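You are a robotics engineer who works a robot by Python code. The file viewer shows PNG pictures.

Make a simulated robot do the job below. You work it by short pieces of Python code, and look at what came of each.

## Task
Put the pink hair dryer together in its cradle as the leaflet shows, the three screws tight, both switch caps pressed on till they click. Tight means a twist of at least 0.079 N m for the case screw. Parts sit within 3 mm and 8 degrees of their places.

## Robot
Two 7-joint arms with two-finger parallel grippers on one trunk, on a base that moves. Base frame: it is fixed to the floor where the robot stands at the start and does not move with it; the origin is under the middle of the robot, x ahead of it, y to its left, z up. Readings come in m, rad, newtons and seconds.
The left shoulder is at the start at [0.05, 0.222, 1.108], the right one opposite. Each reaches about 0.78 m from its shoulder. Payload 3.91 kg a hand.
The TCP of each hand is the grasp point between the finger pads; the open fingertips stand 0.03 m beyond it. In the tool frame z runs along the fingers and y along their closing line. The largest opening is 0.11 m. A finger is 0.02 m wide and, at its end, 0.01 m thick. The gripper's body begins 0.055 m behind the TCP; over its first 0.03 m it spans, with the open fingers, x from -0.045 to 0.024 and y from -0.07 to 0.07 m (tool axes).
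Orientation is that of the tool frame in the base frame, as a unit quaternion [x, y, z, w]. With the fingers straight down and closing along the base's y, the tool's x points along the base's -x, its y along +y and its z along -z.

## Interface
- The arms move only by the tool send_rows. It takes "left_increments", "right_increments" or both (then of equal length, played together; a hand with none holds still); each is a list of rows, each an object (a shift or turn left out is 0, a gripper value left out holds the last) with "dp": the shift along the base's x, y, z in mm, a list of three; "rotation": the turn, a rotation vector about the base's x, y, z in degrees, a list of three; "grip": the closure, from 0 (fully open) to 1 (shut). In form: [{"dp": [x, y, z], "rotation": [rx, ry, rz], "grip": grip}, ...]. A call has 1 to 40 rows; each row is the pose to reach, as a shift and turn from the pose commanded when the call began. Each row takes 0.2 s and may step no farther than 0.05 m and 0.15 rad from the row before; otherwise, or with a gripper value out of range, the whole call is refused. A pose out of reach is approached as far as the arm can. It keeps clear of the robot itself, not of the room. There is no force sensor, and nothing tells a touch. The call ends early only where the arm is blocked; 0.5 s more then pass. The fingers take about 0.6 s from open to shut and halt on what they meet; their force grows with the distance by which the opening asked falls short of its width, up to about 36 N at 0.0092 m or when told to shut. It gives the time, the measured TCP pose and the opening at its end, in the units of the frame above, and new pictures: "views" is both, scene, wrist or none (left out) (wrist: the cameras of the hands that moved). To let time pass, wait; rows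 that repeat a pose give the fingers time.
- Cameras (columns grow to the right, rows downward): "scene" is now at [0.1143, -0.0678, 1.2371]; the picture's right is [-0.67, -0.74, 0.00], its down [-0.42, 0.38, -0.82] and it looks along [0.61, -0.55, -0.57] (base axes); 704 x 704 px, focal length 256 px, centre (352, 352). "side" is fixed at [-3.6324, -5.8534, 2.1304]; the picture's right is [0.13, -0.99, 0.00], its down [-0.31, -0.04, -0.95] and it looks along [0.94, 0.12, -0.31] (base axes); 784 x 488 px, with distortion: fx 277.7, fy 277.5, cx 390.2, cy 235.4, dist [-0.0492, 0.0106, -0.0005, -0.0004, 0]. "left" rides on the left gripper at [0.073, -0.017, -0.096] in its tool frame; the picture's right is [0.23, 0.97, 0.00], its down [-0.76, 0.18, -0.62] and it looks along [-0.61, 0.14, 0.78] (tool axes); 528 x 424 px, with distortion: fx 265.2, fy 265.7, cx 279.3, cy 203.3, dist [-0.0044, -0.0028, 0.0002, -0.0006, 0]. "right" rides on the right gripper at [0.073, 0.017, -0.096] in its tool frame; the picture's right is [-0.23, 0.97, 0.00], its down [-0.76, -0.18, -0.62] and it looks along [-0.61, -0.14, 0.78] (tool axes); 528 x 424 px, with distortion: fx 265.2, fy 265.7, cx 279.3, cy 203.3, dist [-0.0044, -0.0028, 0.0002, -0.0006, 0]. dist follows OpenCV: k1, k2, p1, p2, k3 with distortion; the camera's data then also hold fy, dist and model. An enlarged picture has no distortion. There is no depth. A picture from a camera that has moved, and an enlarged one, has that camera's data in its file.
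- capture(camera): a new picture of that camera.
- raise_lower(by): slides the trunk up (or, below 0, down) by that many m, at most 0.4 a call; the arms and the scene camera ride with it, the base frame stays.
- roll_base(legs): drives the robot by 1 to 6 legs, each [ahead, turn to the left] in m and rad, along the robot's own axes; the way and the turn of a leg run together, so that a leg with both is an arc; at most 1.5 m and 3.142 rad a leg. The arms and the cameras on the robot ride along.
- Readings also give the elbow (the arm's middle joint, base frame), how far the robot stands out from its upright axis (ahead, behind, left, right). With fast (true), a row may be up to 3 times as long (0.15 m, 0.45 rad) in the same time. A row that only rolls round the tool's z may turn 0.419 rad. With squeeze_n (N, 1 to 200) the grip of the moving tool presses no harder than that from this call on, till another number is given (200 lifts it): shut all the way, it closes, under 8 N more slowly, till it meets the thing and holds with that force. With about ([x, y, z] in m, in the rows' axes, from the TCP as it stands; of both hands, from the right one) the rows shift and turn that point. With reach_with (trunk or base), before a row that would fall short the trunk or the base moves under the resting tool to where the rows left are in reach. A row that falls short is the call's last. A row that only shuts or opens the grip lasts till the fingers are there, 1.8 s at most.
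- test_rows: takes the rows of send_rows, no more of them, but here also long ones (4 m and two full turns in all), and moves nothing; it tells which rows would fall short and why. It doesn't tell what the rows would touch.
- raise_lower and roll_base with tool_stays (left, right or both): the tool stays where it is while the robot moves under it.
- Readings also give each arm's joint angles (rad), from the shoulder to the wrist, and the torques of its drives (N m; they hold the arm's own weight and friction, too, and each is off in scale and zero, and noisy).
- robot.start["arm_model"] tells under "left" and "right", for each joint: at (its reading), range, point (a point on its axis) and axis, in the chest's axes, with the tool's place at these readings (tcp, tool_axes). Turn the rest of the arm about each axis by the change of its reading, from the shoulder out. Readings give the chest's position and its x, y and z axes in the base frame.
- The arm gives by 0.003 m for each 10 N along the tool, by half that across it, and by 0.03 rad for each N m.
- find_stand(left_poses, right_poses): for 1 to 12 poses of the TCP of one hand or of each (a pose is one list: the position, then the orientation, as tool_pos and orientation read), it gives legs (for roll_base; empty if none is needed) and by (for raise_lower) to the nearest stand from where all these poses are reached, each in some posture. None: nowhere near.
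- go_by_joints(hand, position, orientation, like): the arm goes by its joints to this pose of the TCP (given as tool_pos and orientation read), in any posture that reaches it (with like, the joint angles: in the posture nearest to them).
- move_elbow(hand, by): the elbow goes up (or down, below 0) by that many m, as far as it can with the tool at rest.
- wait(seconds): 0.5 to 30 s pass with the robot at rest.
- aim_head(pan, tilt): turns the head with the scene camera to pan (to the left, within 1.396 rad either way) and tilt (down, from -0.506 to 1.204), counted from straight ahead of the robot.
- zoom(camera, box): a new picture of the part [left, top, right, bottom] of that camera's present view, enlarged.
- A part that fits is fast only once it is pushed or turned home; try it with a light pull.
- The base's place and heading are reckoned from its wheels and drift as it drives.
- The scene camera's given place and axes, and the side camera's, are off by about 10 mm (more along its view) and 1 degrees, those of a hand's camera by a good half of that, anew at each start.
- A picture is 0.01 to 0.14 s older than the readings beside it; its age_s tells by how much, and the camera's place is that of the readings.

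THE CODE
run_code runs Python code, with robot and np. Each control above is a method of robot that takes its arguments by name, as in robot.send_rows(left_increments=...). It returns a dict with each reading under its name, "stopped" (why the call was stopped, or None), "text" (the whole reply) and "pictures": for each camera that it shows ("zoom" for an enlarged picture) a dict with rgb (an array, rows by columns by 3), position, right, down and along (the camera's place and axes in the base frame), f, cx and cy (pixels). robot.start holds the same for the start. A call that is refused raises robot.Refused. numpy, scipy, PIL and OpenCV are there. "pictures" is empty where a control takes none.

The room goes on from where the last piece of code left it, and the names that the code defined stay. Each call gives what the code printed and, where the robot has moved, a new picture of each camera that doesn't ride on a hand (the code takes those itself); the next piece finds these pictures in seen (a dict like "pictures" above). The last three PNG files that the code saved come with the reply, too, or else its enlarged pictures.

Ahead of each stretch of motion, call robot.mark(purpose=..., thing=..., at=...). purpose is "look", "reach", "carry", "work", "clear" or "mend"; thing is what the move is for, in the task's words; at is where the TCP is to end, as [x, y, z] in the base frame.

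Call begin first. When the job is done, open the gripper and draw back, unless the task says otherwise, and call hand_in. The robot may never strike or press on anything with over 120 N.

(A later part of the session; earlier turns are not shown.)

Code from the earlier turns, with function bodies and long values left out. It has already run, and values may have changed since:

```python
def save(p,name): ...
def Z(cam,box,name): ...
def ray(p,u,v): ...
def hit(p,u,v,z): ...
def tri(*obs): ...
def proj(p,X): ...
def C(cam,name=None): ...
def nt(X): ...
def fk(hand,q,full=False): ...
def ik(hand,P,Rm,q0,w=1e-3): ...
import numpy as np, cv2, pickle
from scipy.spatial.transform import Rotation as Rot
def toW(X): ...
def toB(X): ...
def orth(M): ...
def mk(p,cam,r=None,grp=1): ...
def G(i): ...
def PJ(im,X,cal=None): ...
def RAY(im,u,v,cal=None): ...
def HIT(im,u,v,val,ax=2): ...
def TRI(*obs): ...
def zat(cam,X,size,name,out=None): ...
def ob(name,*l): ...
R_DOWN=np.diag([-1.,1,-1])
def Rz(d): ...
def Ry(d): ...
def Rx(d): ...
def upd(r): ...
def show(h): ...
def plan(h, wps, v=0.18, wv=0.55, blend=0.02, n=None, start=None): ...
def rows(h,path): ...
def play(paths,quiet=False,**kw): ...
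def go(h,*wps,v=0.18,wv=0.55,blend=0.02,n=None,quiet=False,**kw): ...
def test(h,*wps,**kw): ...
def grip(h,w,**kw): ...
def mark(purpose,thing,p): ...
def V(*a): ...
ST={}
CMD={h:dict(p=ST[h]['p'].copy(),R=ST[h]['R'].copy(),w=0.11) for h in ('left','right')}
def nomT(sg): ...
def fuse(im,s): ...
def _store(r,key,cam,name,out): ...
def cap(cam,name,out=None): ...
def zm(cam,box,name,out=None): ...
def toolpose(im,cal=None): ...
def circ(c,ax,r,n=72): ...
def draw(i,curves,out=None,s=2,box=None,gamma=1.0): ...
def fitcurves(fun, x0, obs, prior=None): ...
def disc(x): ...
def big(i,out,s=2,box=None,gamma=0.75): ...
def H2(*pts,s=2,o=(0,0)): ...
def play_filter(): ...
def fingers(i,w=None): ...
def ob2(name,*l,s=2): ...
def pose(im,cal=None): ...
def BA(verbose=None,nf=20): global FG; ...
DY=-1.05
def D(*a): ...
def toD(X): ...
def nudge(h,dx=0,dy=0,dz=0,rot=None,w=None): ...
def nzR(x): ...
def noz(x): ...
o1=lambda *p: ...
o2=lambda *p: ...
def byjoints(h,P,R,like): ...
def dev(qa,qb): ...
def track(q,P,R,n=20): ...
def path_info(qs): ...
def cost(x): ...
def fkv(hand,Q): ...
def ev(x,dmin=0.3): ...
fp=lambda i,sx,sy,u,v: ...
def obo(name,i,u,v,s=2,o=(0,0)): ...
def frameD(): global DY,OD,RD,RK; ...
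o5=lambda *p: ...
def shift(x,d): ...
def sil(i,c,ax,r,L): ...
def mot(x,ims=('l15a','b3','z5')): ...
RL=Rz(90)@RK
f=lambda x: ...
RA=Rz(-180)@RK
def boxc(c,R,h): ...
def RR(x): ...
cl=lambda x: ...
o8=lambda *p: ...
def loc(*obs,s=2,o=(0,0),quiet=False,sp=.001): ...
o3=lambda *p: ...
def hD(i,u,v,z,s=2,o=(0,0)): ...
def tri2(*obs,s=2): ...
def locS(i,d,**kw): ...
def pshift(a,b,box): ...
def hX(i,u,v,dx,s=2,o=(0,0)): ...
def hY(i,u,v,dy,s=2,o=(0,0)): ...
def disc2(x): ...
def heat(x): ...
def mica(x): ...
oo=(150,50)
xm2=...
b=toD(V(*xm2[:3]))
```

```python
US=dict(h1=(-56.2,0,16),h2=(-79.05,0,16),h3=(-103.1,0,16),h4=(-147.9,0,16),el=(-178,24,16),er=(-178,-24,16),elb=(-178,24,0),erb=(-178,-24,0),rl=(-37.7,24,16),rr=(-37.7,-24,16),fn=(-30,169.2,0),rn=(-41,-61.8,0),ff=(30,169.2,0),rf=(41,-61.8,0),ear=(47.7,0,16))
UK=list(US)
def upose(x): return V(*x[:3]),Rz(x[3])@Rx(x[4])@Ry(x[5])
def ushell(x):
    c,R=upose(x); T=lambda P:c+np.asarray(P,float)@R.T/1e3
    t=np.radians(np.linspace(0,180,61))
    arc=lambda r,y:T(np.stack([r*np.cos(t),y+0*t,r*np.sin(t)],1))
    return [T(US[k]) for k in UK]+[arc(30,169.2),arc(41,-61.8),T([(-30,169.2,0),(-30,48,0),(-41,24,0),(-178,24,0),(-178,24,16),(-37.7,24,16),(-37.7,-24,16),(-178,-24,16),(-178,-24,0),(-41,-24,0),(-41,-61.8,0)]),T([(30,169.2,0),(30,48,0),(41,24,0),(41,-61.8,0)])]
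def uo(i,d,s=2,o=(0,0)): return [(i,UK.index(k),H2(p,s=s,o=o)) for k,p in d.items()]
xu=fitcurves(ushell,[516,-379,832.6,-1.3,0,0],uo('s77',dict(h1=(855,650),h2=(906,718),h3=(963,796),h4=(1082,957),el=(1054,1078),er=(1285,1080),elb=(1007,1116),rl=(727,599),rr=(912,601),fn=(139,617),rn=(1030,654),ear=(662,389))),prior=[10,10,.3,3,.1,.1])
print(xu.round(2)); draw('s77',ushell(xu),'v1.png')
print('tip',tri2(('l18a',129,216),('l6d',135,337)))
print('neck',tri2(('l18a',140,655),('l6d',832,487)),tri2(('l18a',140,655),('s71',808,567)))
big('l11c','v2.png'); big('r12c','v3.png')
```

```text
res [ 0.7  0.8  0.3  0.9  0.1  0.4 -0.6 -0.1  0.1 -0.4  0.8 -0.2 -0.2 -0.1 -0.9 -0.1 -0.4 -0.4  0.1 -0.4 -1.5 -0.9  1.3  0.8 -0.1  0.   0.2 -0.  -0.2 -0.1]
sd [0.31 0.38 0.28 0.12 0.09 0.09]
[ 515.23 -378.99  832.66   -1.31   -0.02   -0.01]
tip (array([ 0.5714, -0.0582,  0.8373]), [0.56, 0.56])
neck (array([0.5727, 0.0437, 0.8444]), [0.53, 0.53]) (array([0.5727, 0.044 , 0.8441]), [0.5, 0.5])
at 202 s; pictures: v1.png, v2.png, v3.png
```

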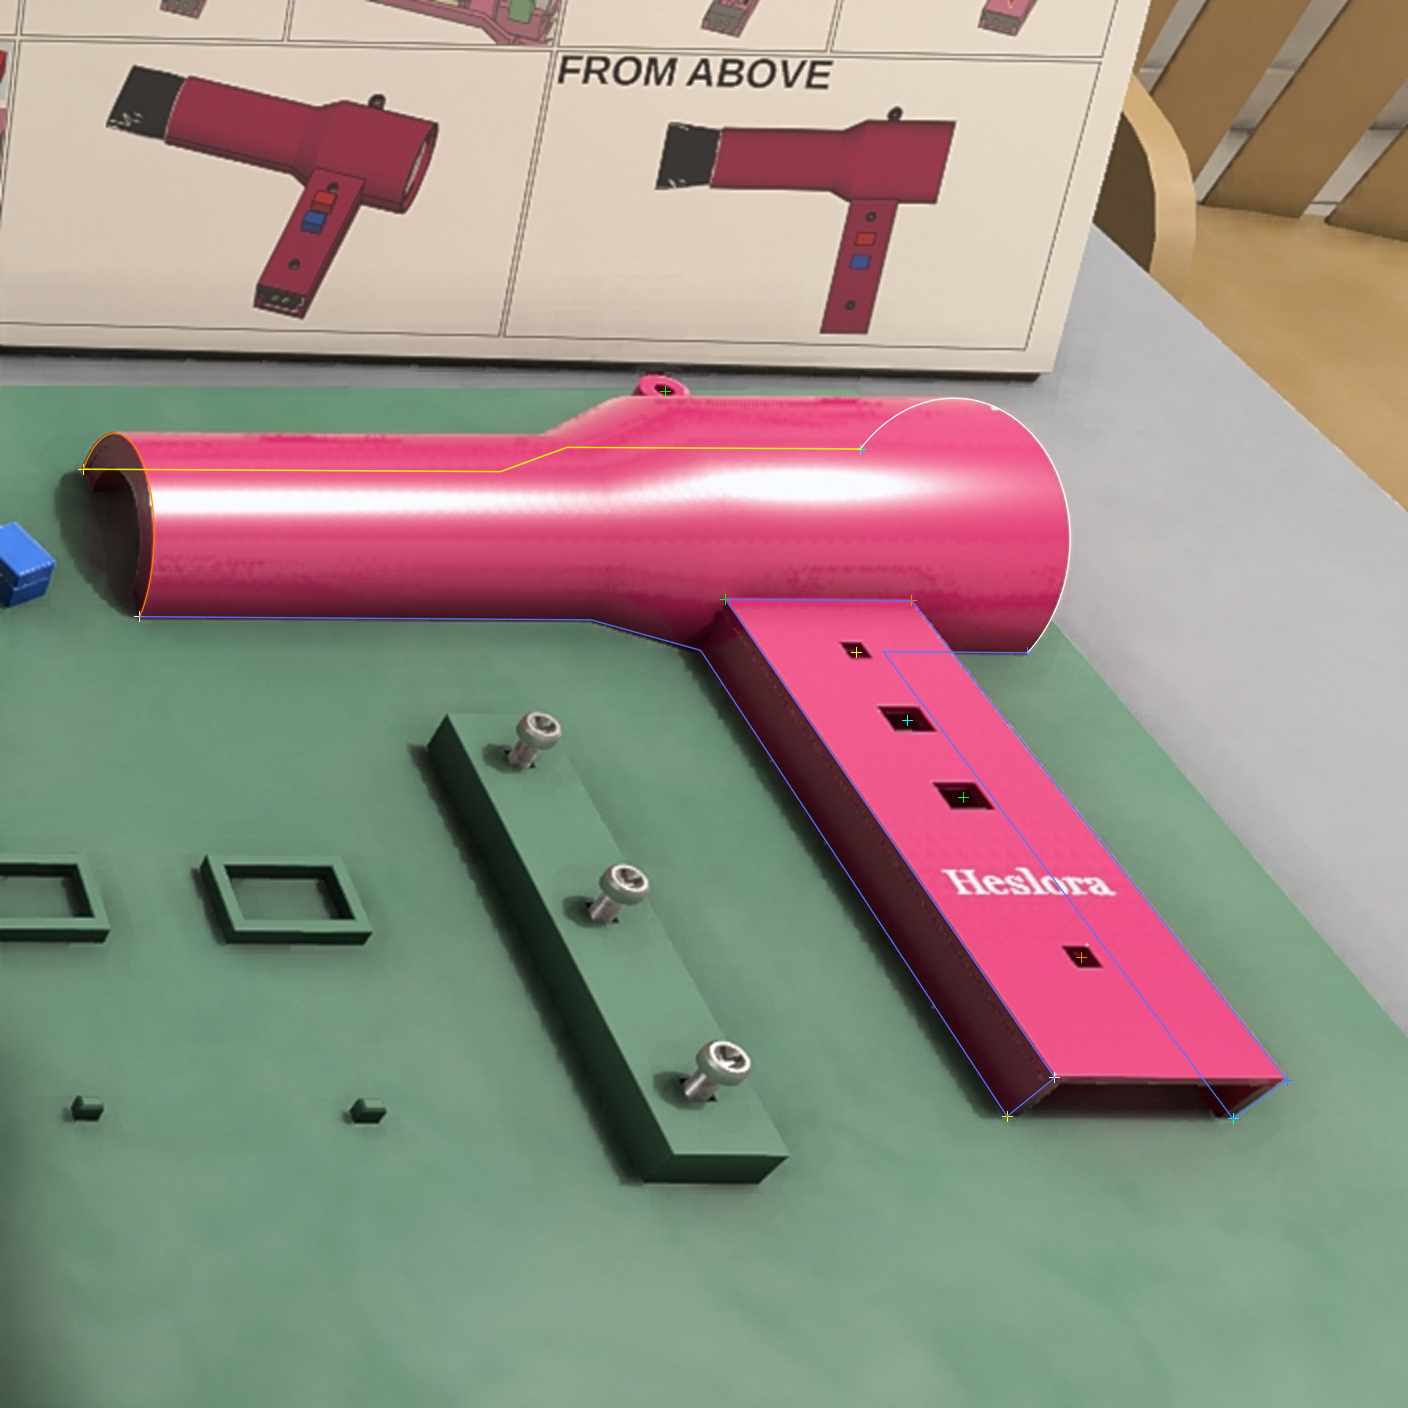

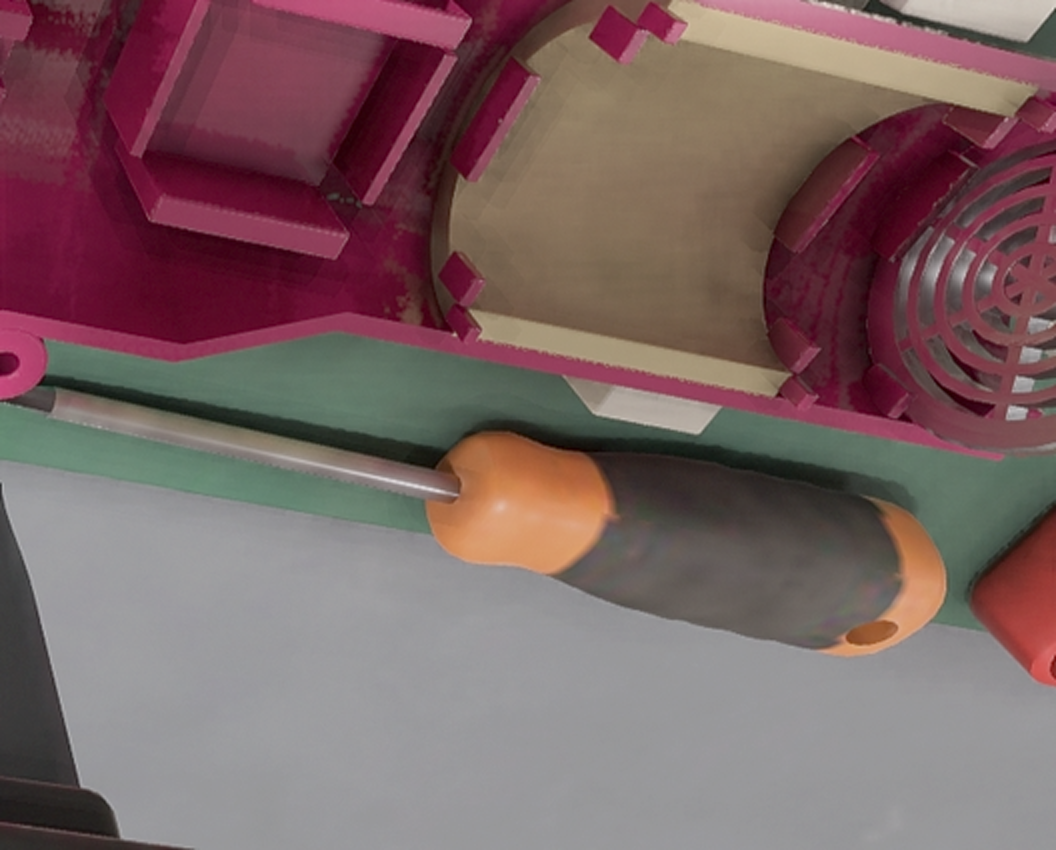

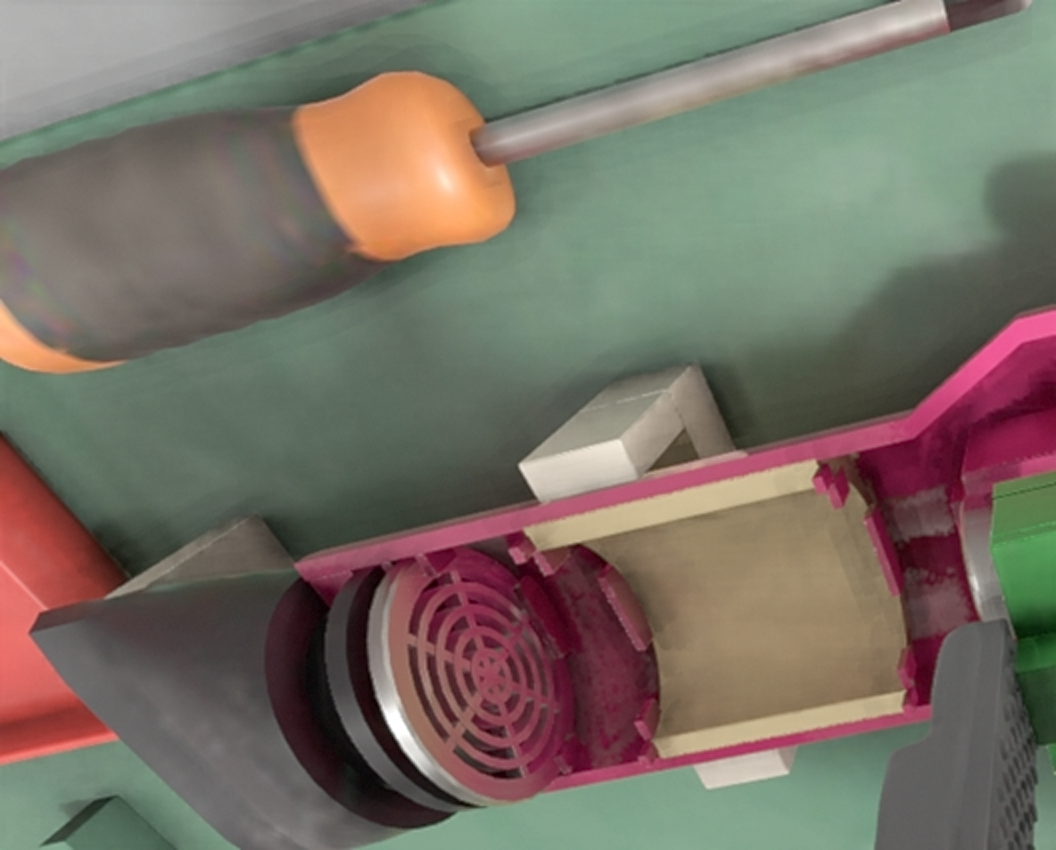

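```python
cU,RU=upose(xu); RU=Rz(xu[3])
Pu=cU+RU@V(-57,0,33.5); Ru=RU@Rz(-180)@R_DOWN
mark('reach','upper shell',Pu)
pr=plan('right',[(D(-0.9,94,72),RA,0.064),(V(462,-60,975),RA,0.064),(V(452,-330,960),Ru,0.064),(Pu+V(0,0,32),Ru,0.064)],v=0.22)
pl=plan('left',[(V(573,150,1000),RL,0.07),(V(573,62,1000),RL,0.08)],v=0.13)
pl=[dict(CMD['left'])]*5+pl
play({'right':pr,'left':pl})
zat('right',cU+RU@V(-75,0,16),0.16,'r55a'); big('r55a','v1.png',gamma=1.0)
cap('left','L55'); big('L55','v2.png',gamma=1.0)
zm('scene',[265,280,465,440],'s78'); big('s78','v3.png',gamma=1)
```

```text
right t 205.5 p [ 458.2 -378.6  898.6] err [-0.1 -0.9  0.4] rerr [ 0.02 -0.11  0.24] w 63.4 q [ 1.74  1.14 -1.88  1.6  -1.5   1.42  0.46] chest [  -0.9    0.3 1109.9]
left t 205.5 p [573.3  62.3 998.2] err [ 0.3  0.3 -1.8] rerr [ 0.13 -0.22  0.25] w 80.3 q [ 1.78  0.11 -1.71  0.84 -1.34  1.62 -0.87] chest [  -0.9    0.3 1109.9]
at 206 s; pictures: scene, side, v1.png, v2.png, v3.png
```

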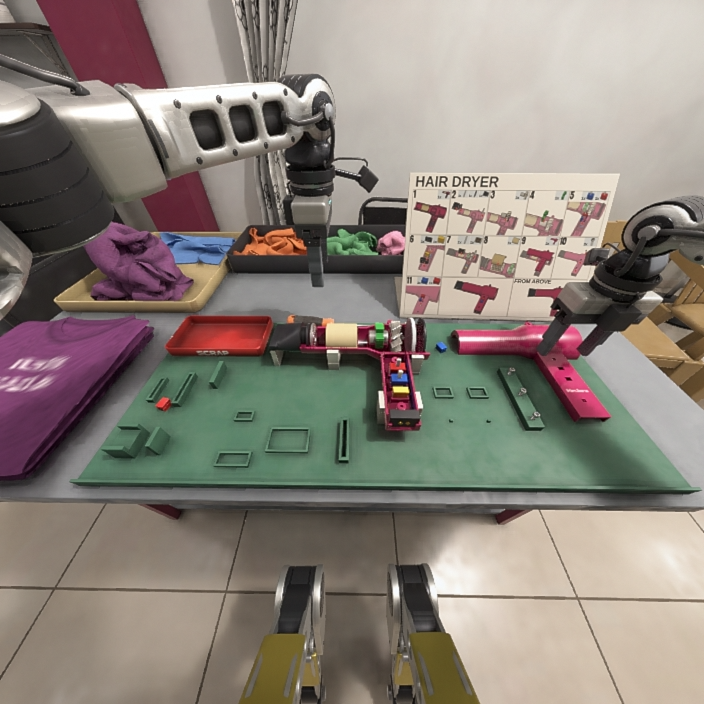

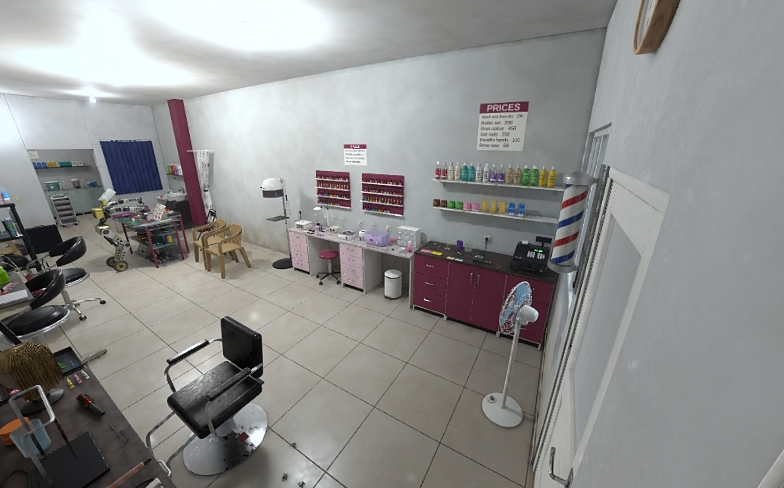

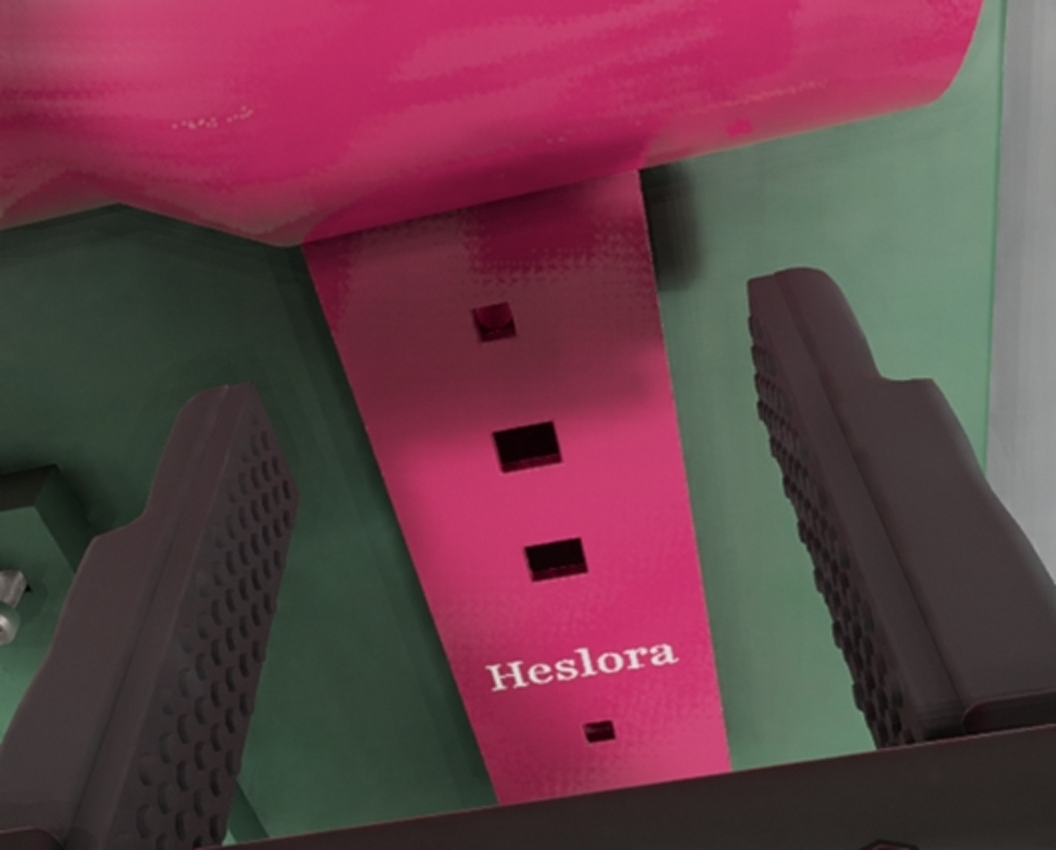

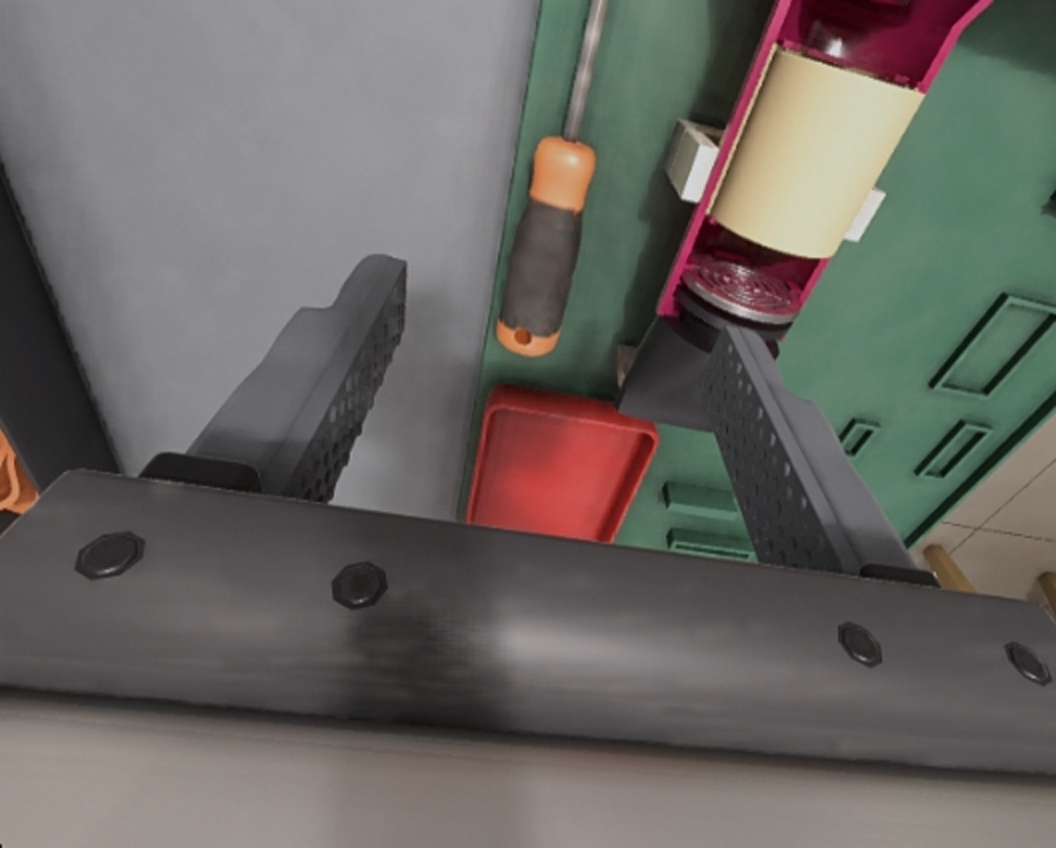

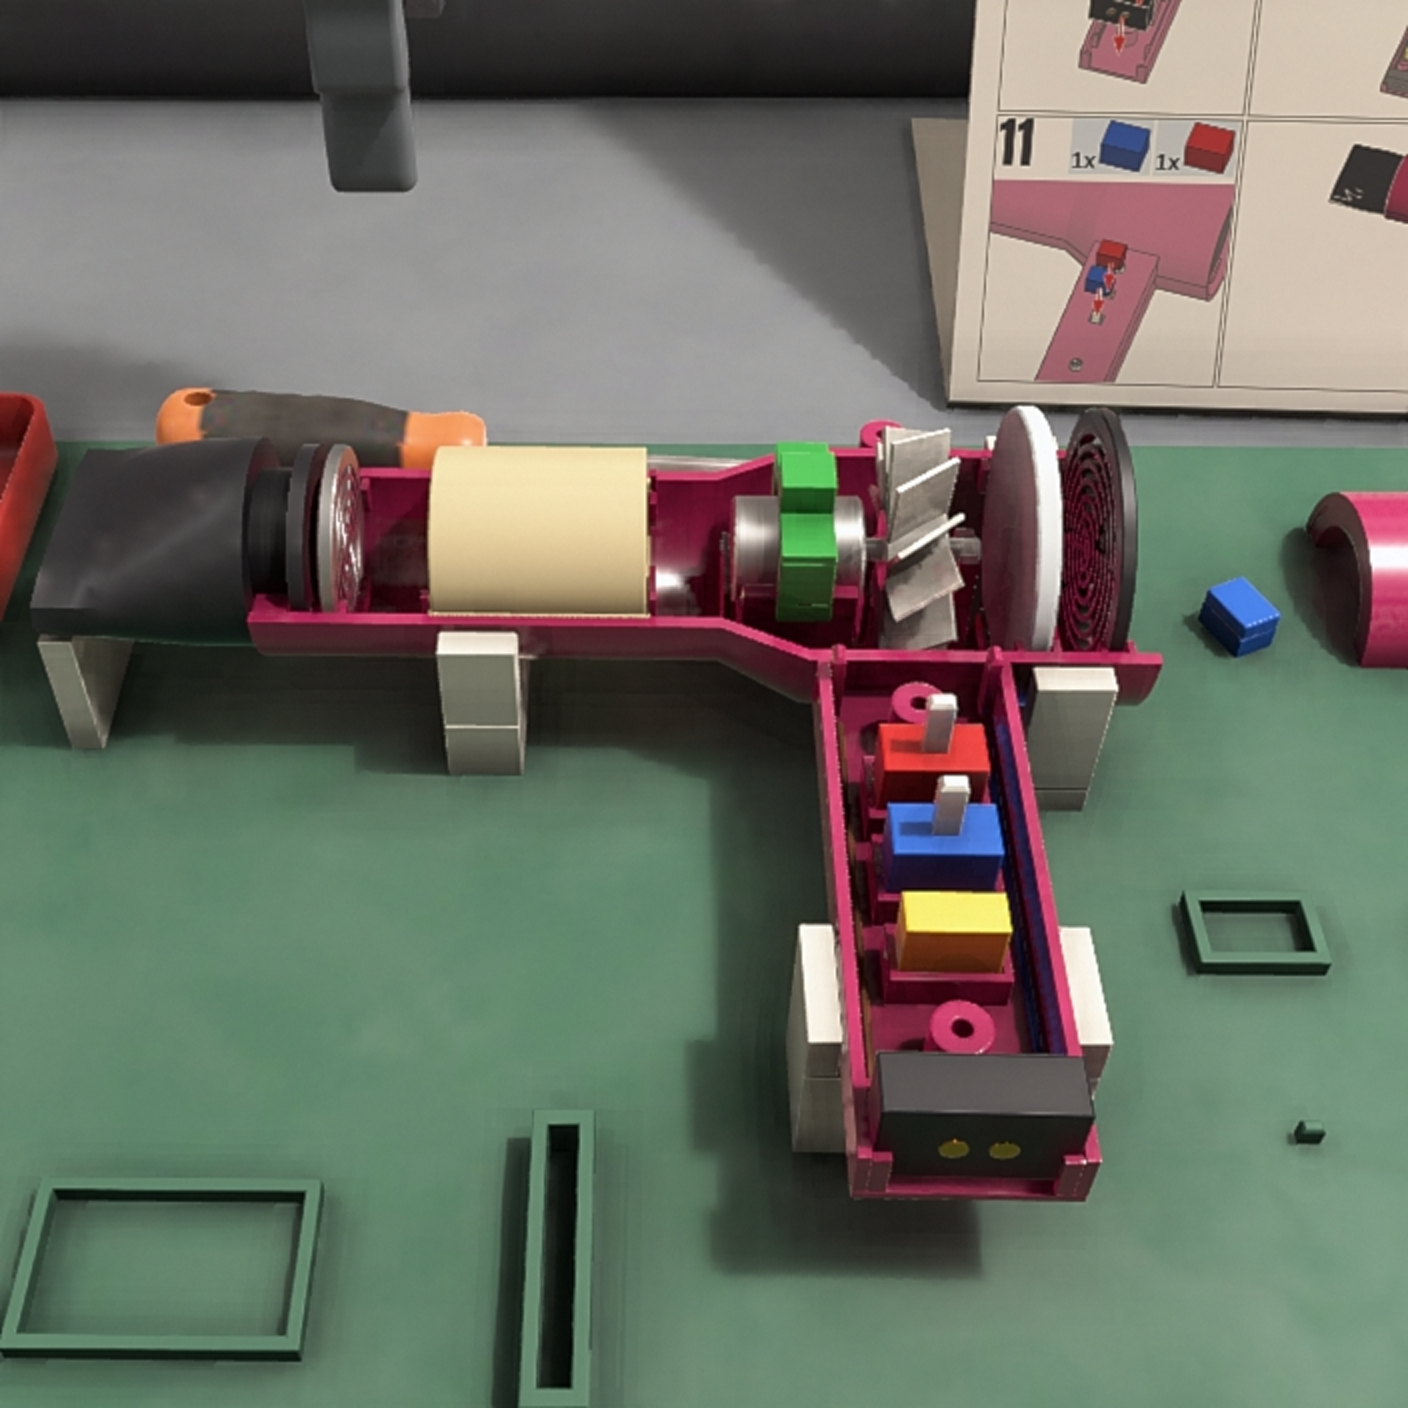

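```python
xu2=fitcurves(ushell,xu,uo('r55a',dict(h1=(493,322),h2=(526,446),h3=(555,559),h4=(599,731),rl=(303,244),rr=(639,170))),prior=[5,5,.5,3,.1,.1]); print(xu2.round(2))
cU,RU=upose(xu2); p,R=toolpose('r55a'); print('tool in U',(RU.T@(p-cU)*1e3).round(2),np.degrees(Rot.from_matrix(R@(RU@Rz(-180)@R_DOWN).T).as_rotvec()).round(2))
zat('left',D(10,140,0),0.14,'l55a'); zat('left',V(573,100,845),0.16,'l55b'); zm('scene',[265,290,385,380],'s79a'); zm('scene',[345,300,462,432],'s79b')
e=RU.T@(p-cU)*1e3
go('right',(CMD['right']['p']+RU@V(-57-e[0],-e[1],33.3-e[2]),Ru,0.060),v=0.07)
zat('right',cU+RU@V(-75,0,16),0.16,'r56a'); big('r56a','v1.png',gamma=1.0)
big('l55a','v2.png',gamma=.9); big('l55b','v3.png',gamma=1)
```

```text
res [ 1.2  0.6  0.5  0.9  0.1  0.5 -0.3 -0.4 -1.2 -0.6 -0.2 -0.5 -0.   0.2 -0.6 -0.  -0.  -0.2]
sd [0.27 0.29 0.42 0.2  0.1  0.09]
[ 514.99 -378.22  832.34   -1.4    -0.02   -0.02]
tool in U [-56.81  -1.79  65.24] [-0.   -0.1   0.28]
right t 206.8 p [ 457.8 -374.9  866.4] err [-0.4  1.   0.2] rerr [ 0.02 -0.11  0.24] w 59.8 q [ 1.68  1.12 -1.89  1.59 -1.53  1.34  0.48] chest [  -0.9    0.3 1109.9]
at 207 s; pictures: scene, side, v1.png, v2.png, v3.png
```

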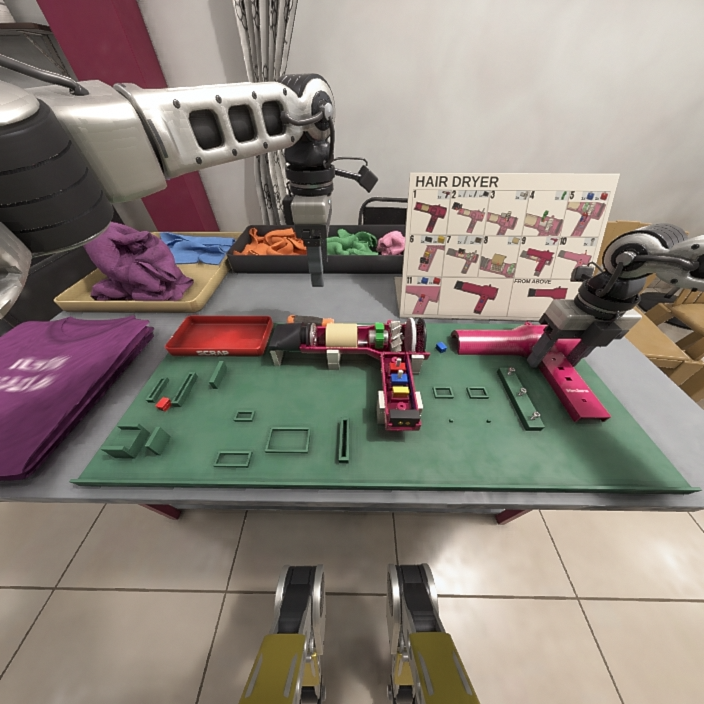

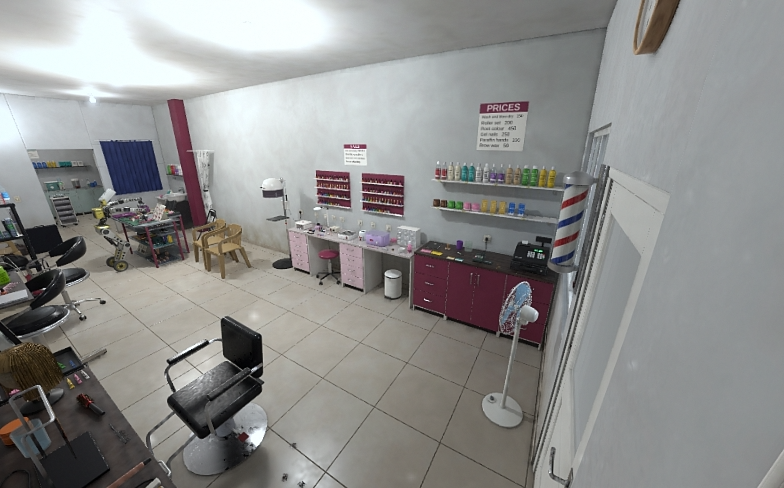

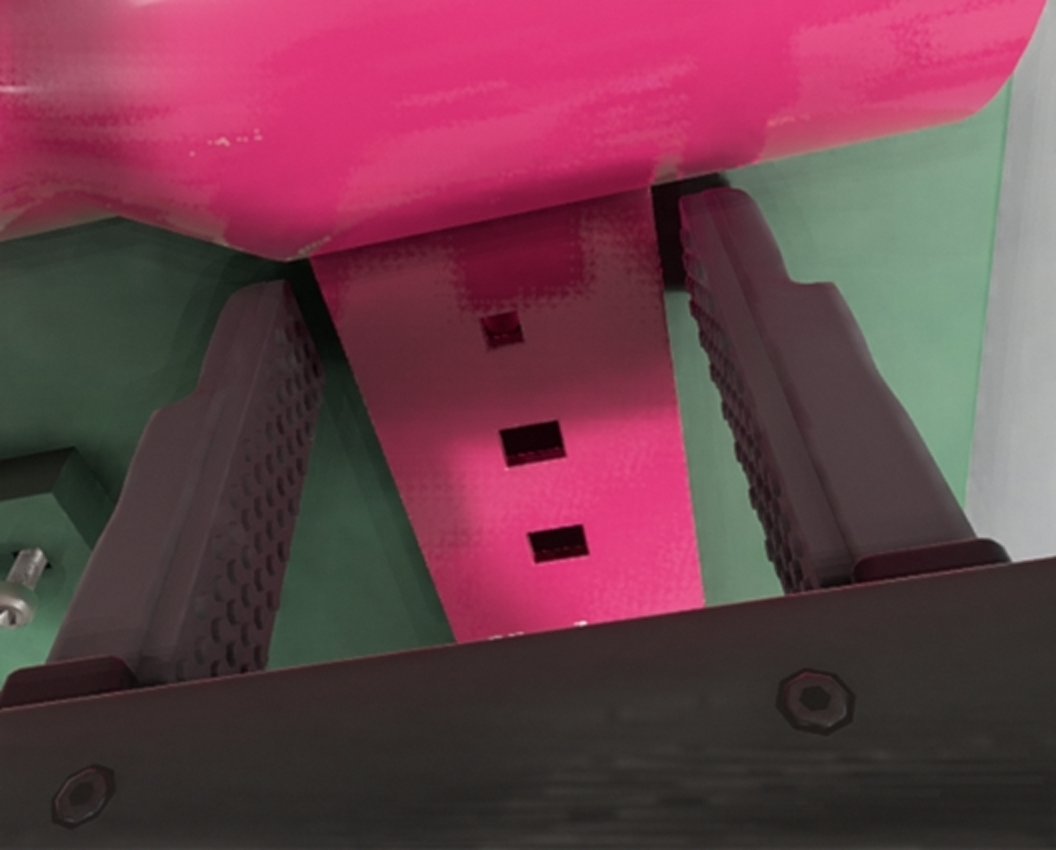

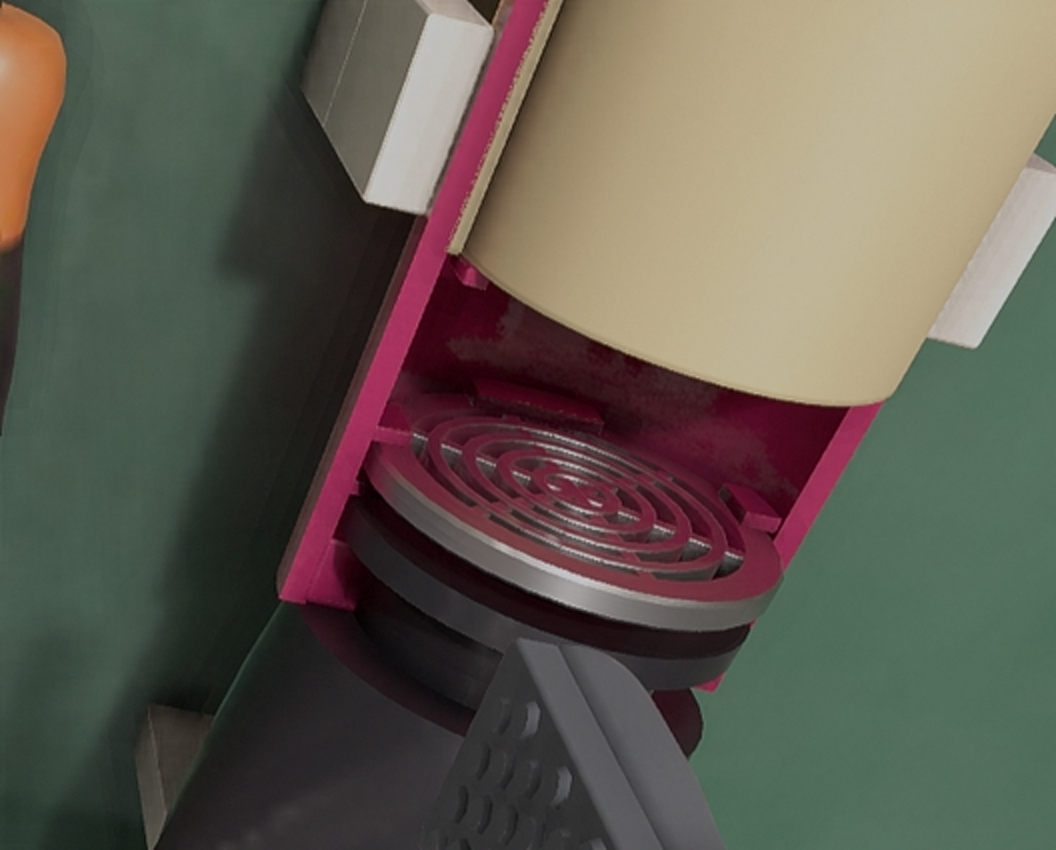

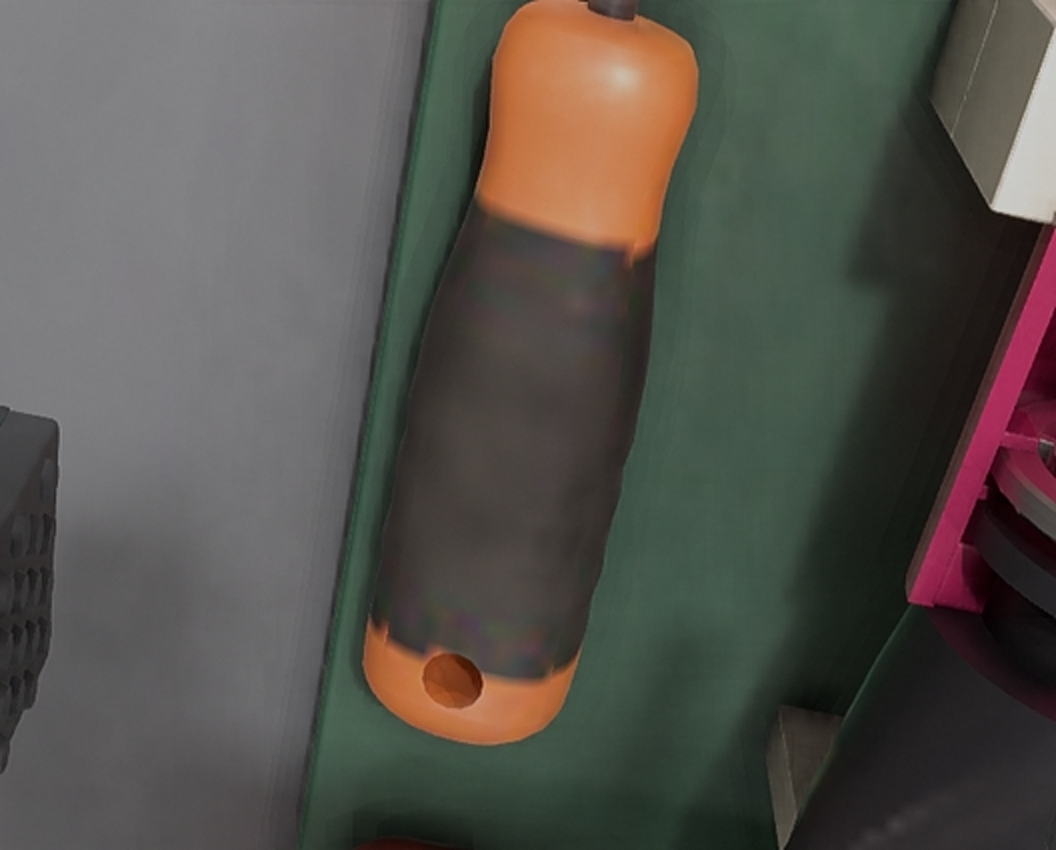

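```python
grip('right',0.0,squeeze_n=200)
mark('carry','upper shell',D(-57,0,33.5))
go('right',(V(458,-375.5,900),Ru),(V(450,-350,966),RA),(D(-57,-20,85),RA),(D(-57,0.2,82),RA),(D(-57,0.2,67),RA),v=0.17)
zat('right',D(-75,0,50),0.16,'r57a'); zat('left',D(10,140,15),0.14,'l57a'); zm('scene',[265,275,385,395],'s80a'); zm('scene',[340,305,470,435],'s80b')
big('l57a','v1.png',gamma=.85); big('s80a','v2.png',gamma=.85); big('s80b','v3.png',gamma=.85)
```

```text
right t 207.8 p [ 457.6 -375.1  866.4] err [-0.5  0.8  0.2] rerr [-0.09 -0.13  0.24] w 47.5 q [ 1.68  1.12 -1.89  1.59 -1.53  1.35  0.48] chest [  -0.9    0.3 1109.9]
right t 211.0 p [430.8 -68.2 947.8] err [-0.3  0.4 -0.6] rerr [ 0.09  0.13 -0.05] w 47.5 q [ 1.83  0.45 -1.79  1.73 -1.36  1.43  1.26] chest [   0.8    1.6 1106.1]
at 211 s; pictures: scene, side, v1.png, v2.png, v3.png
```

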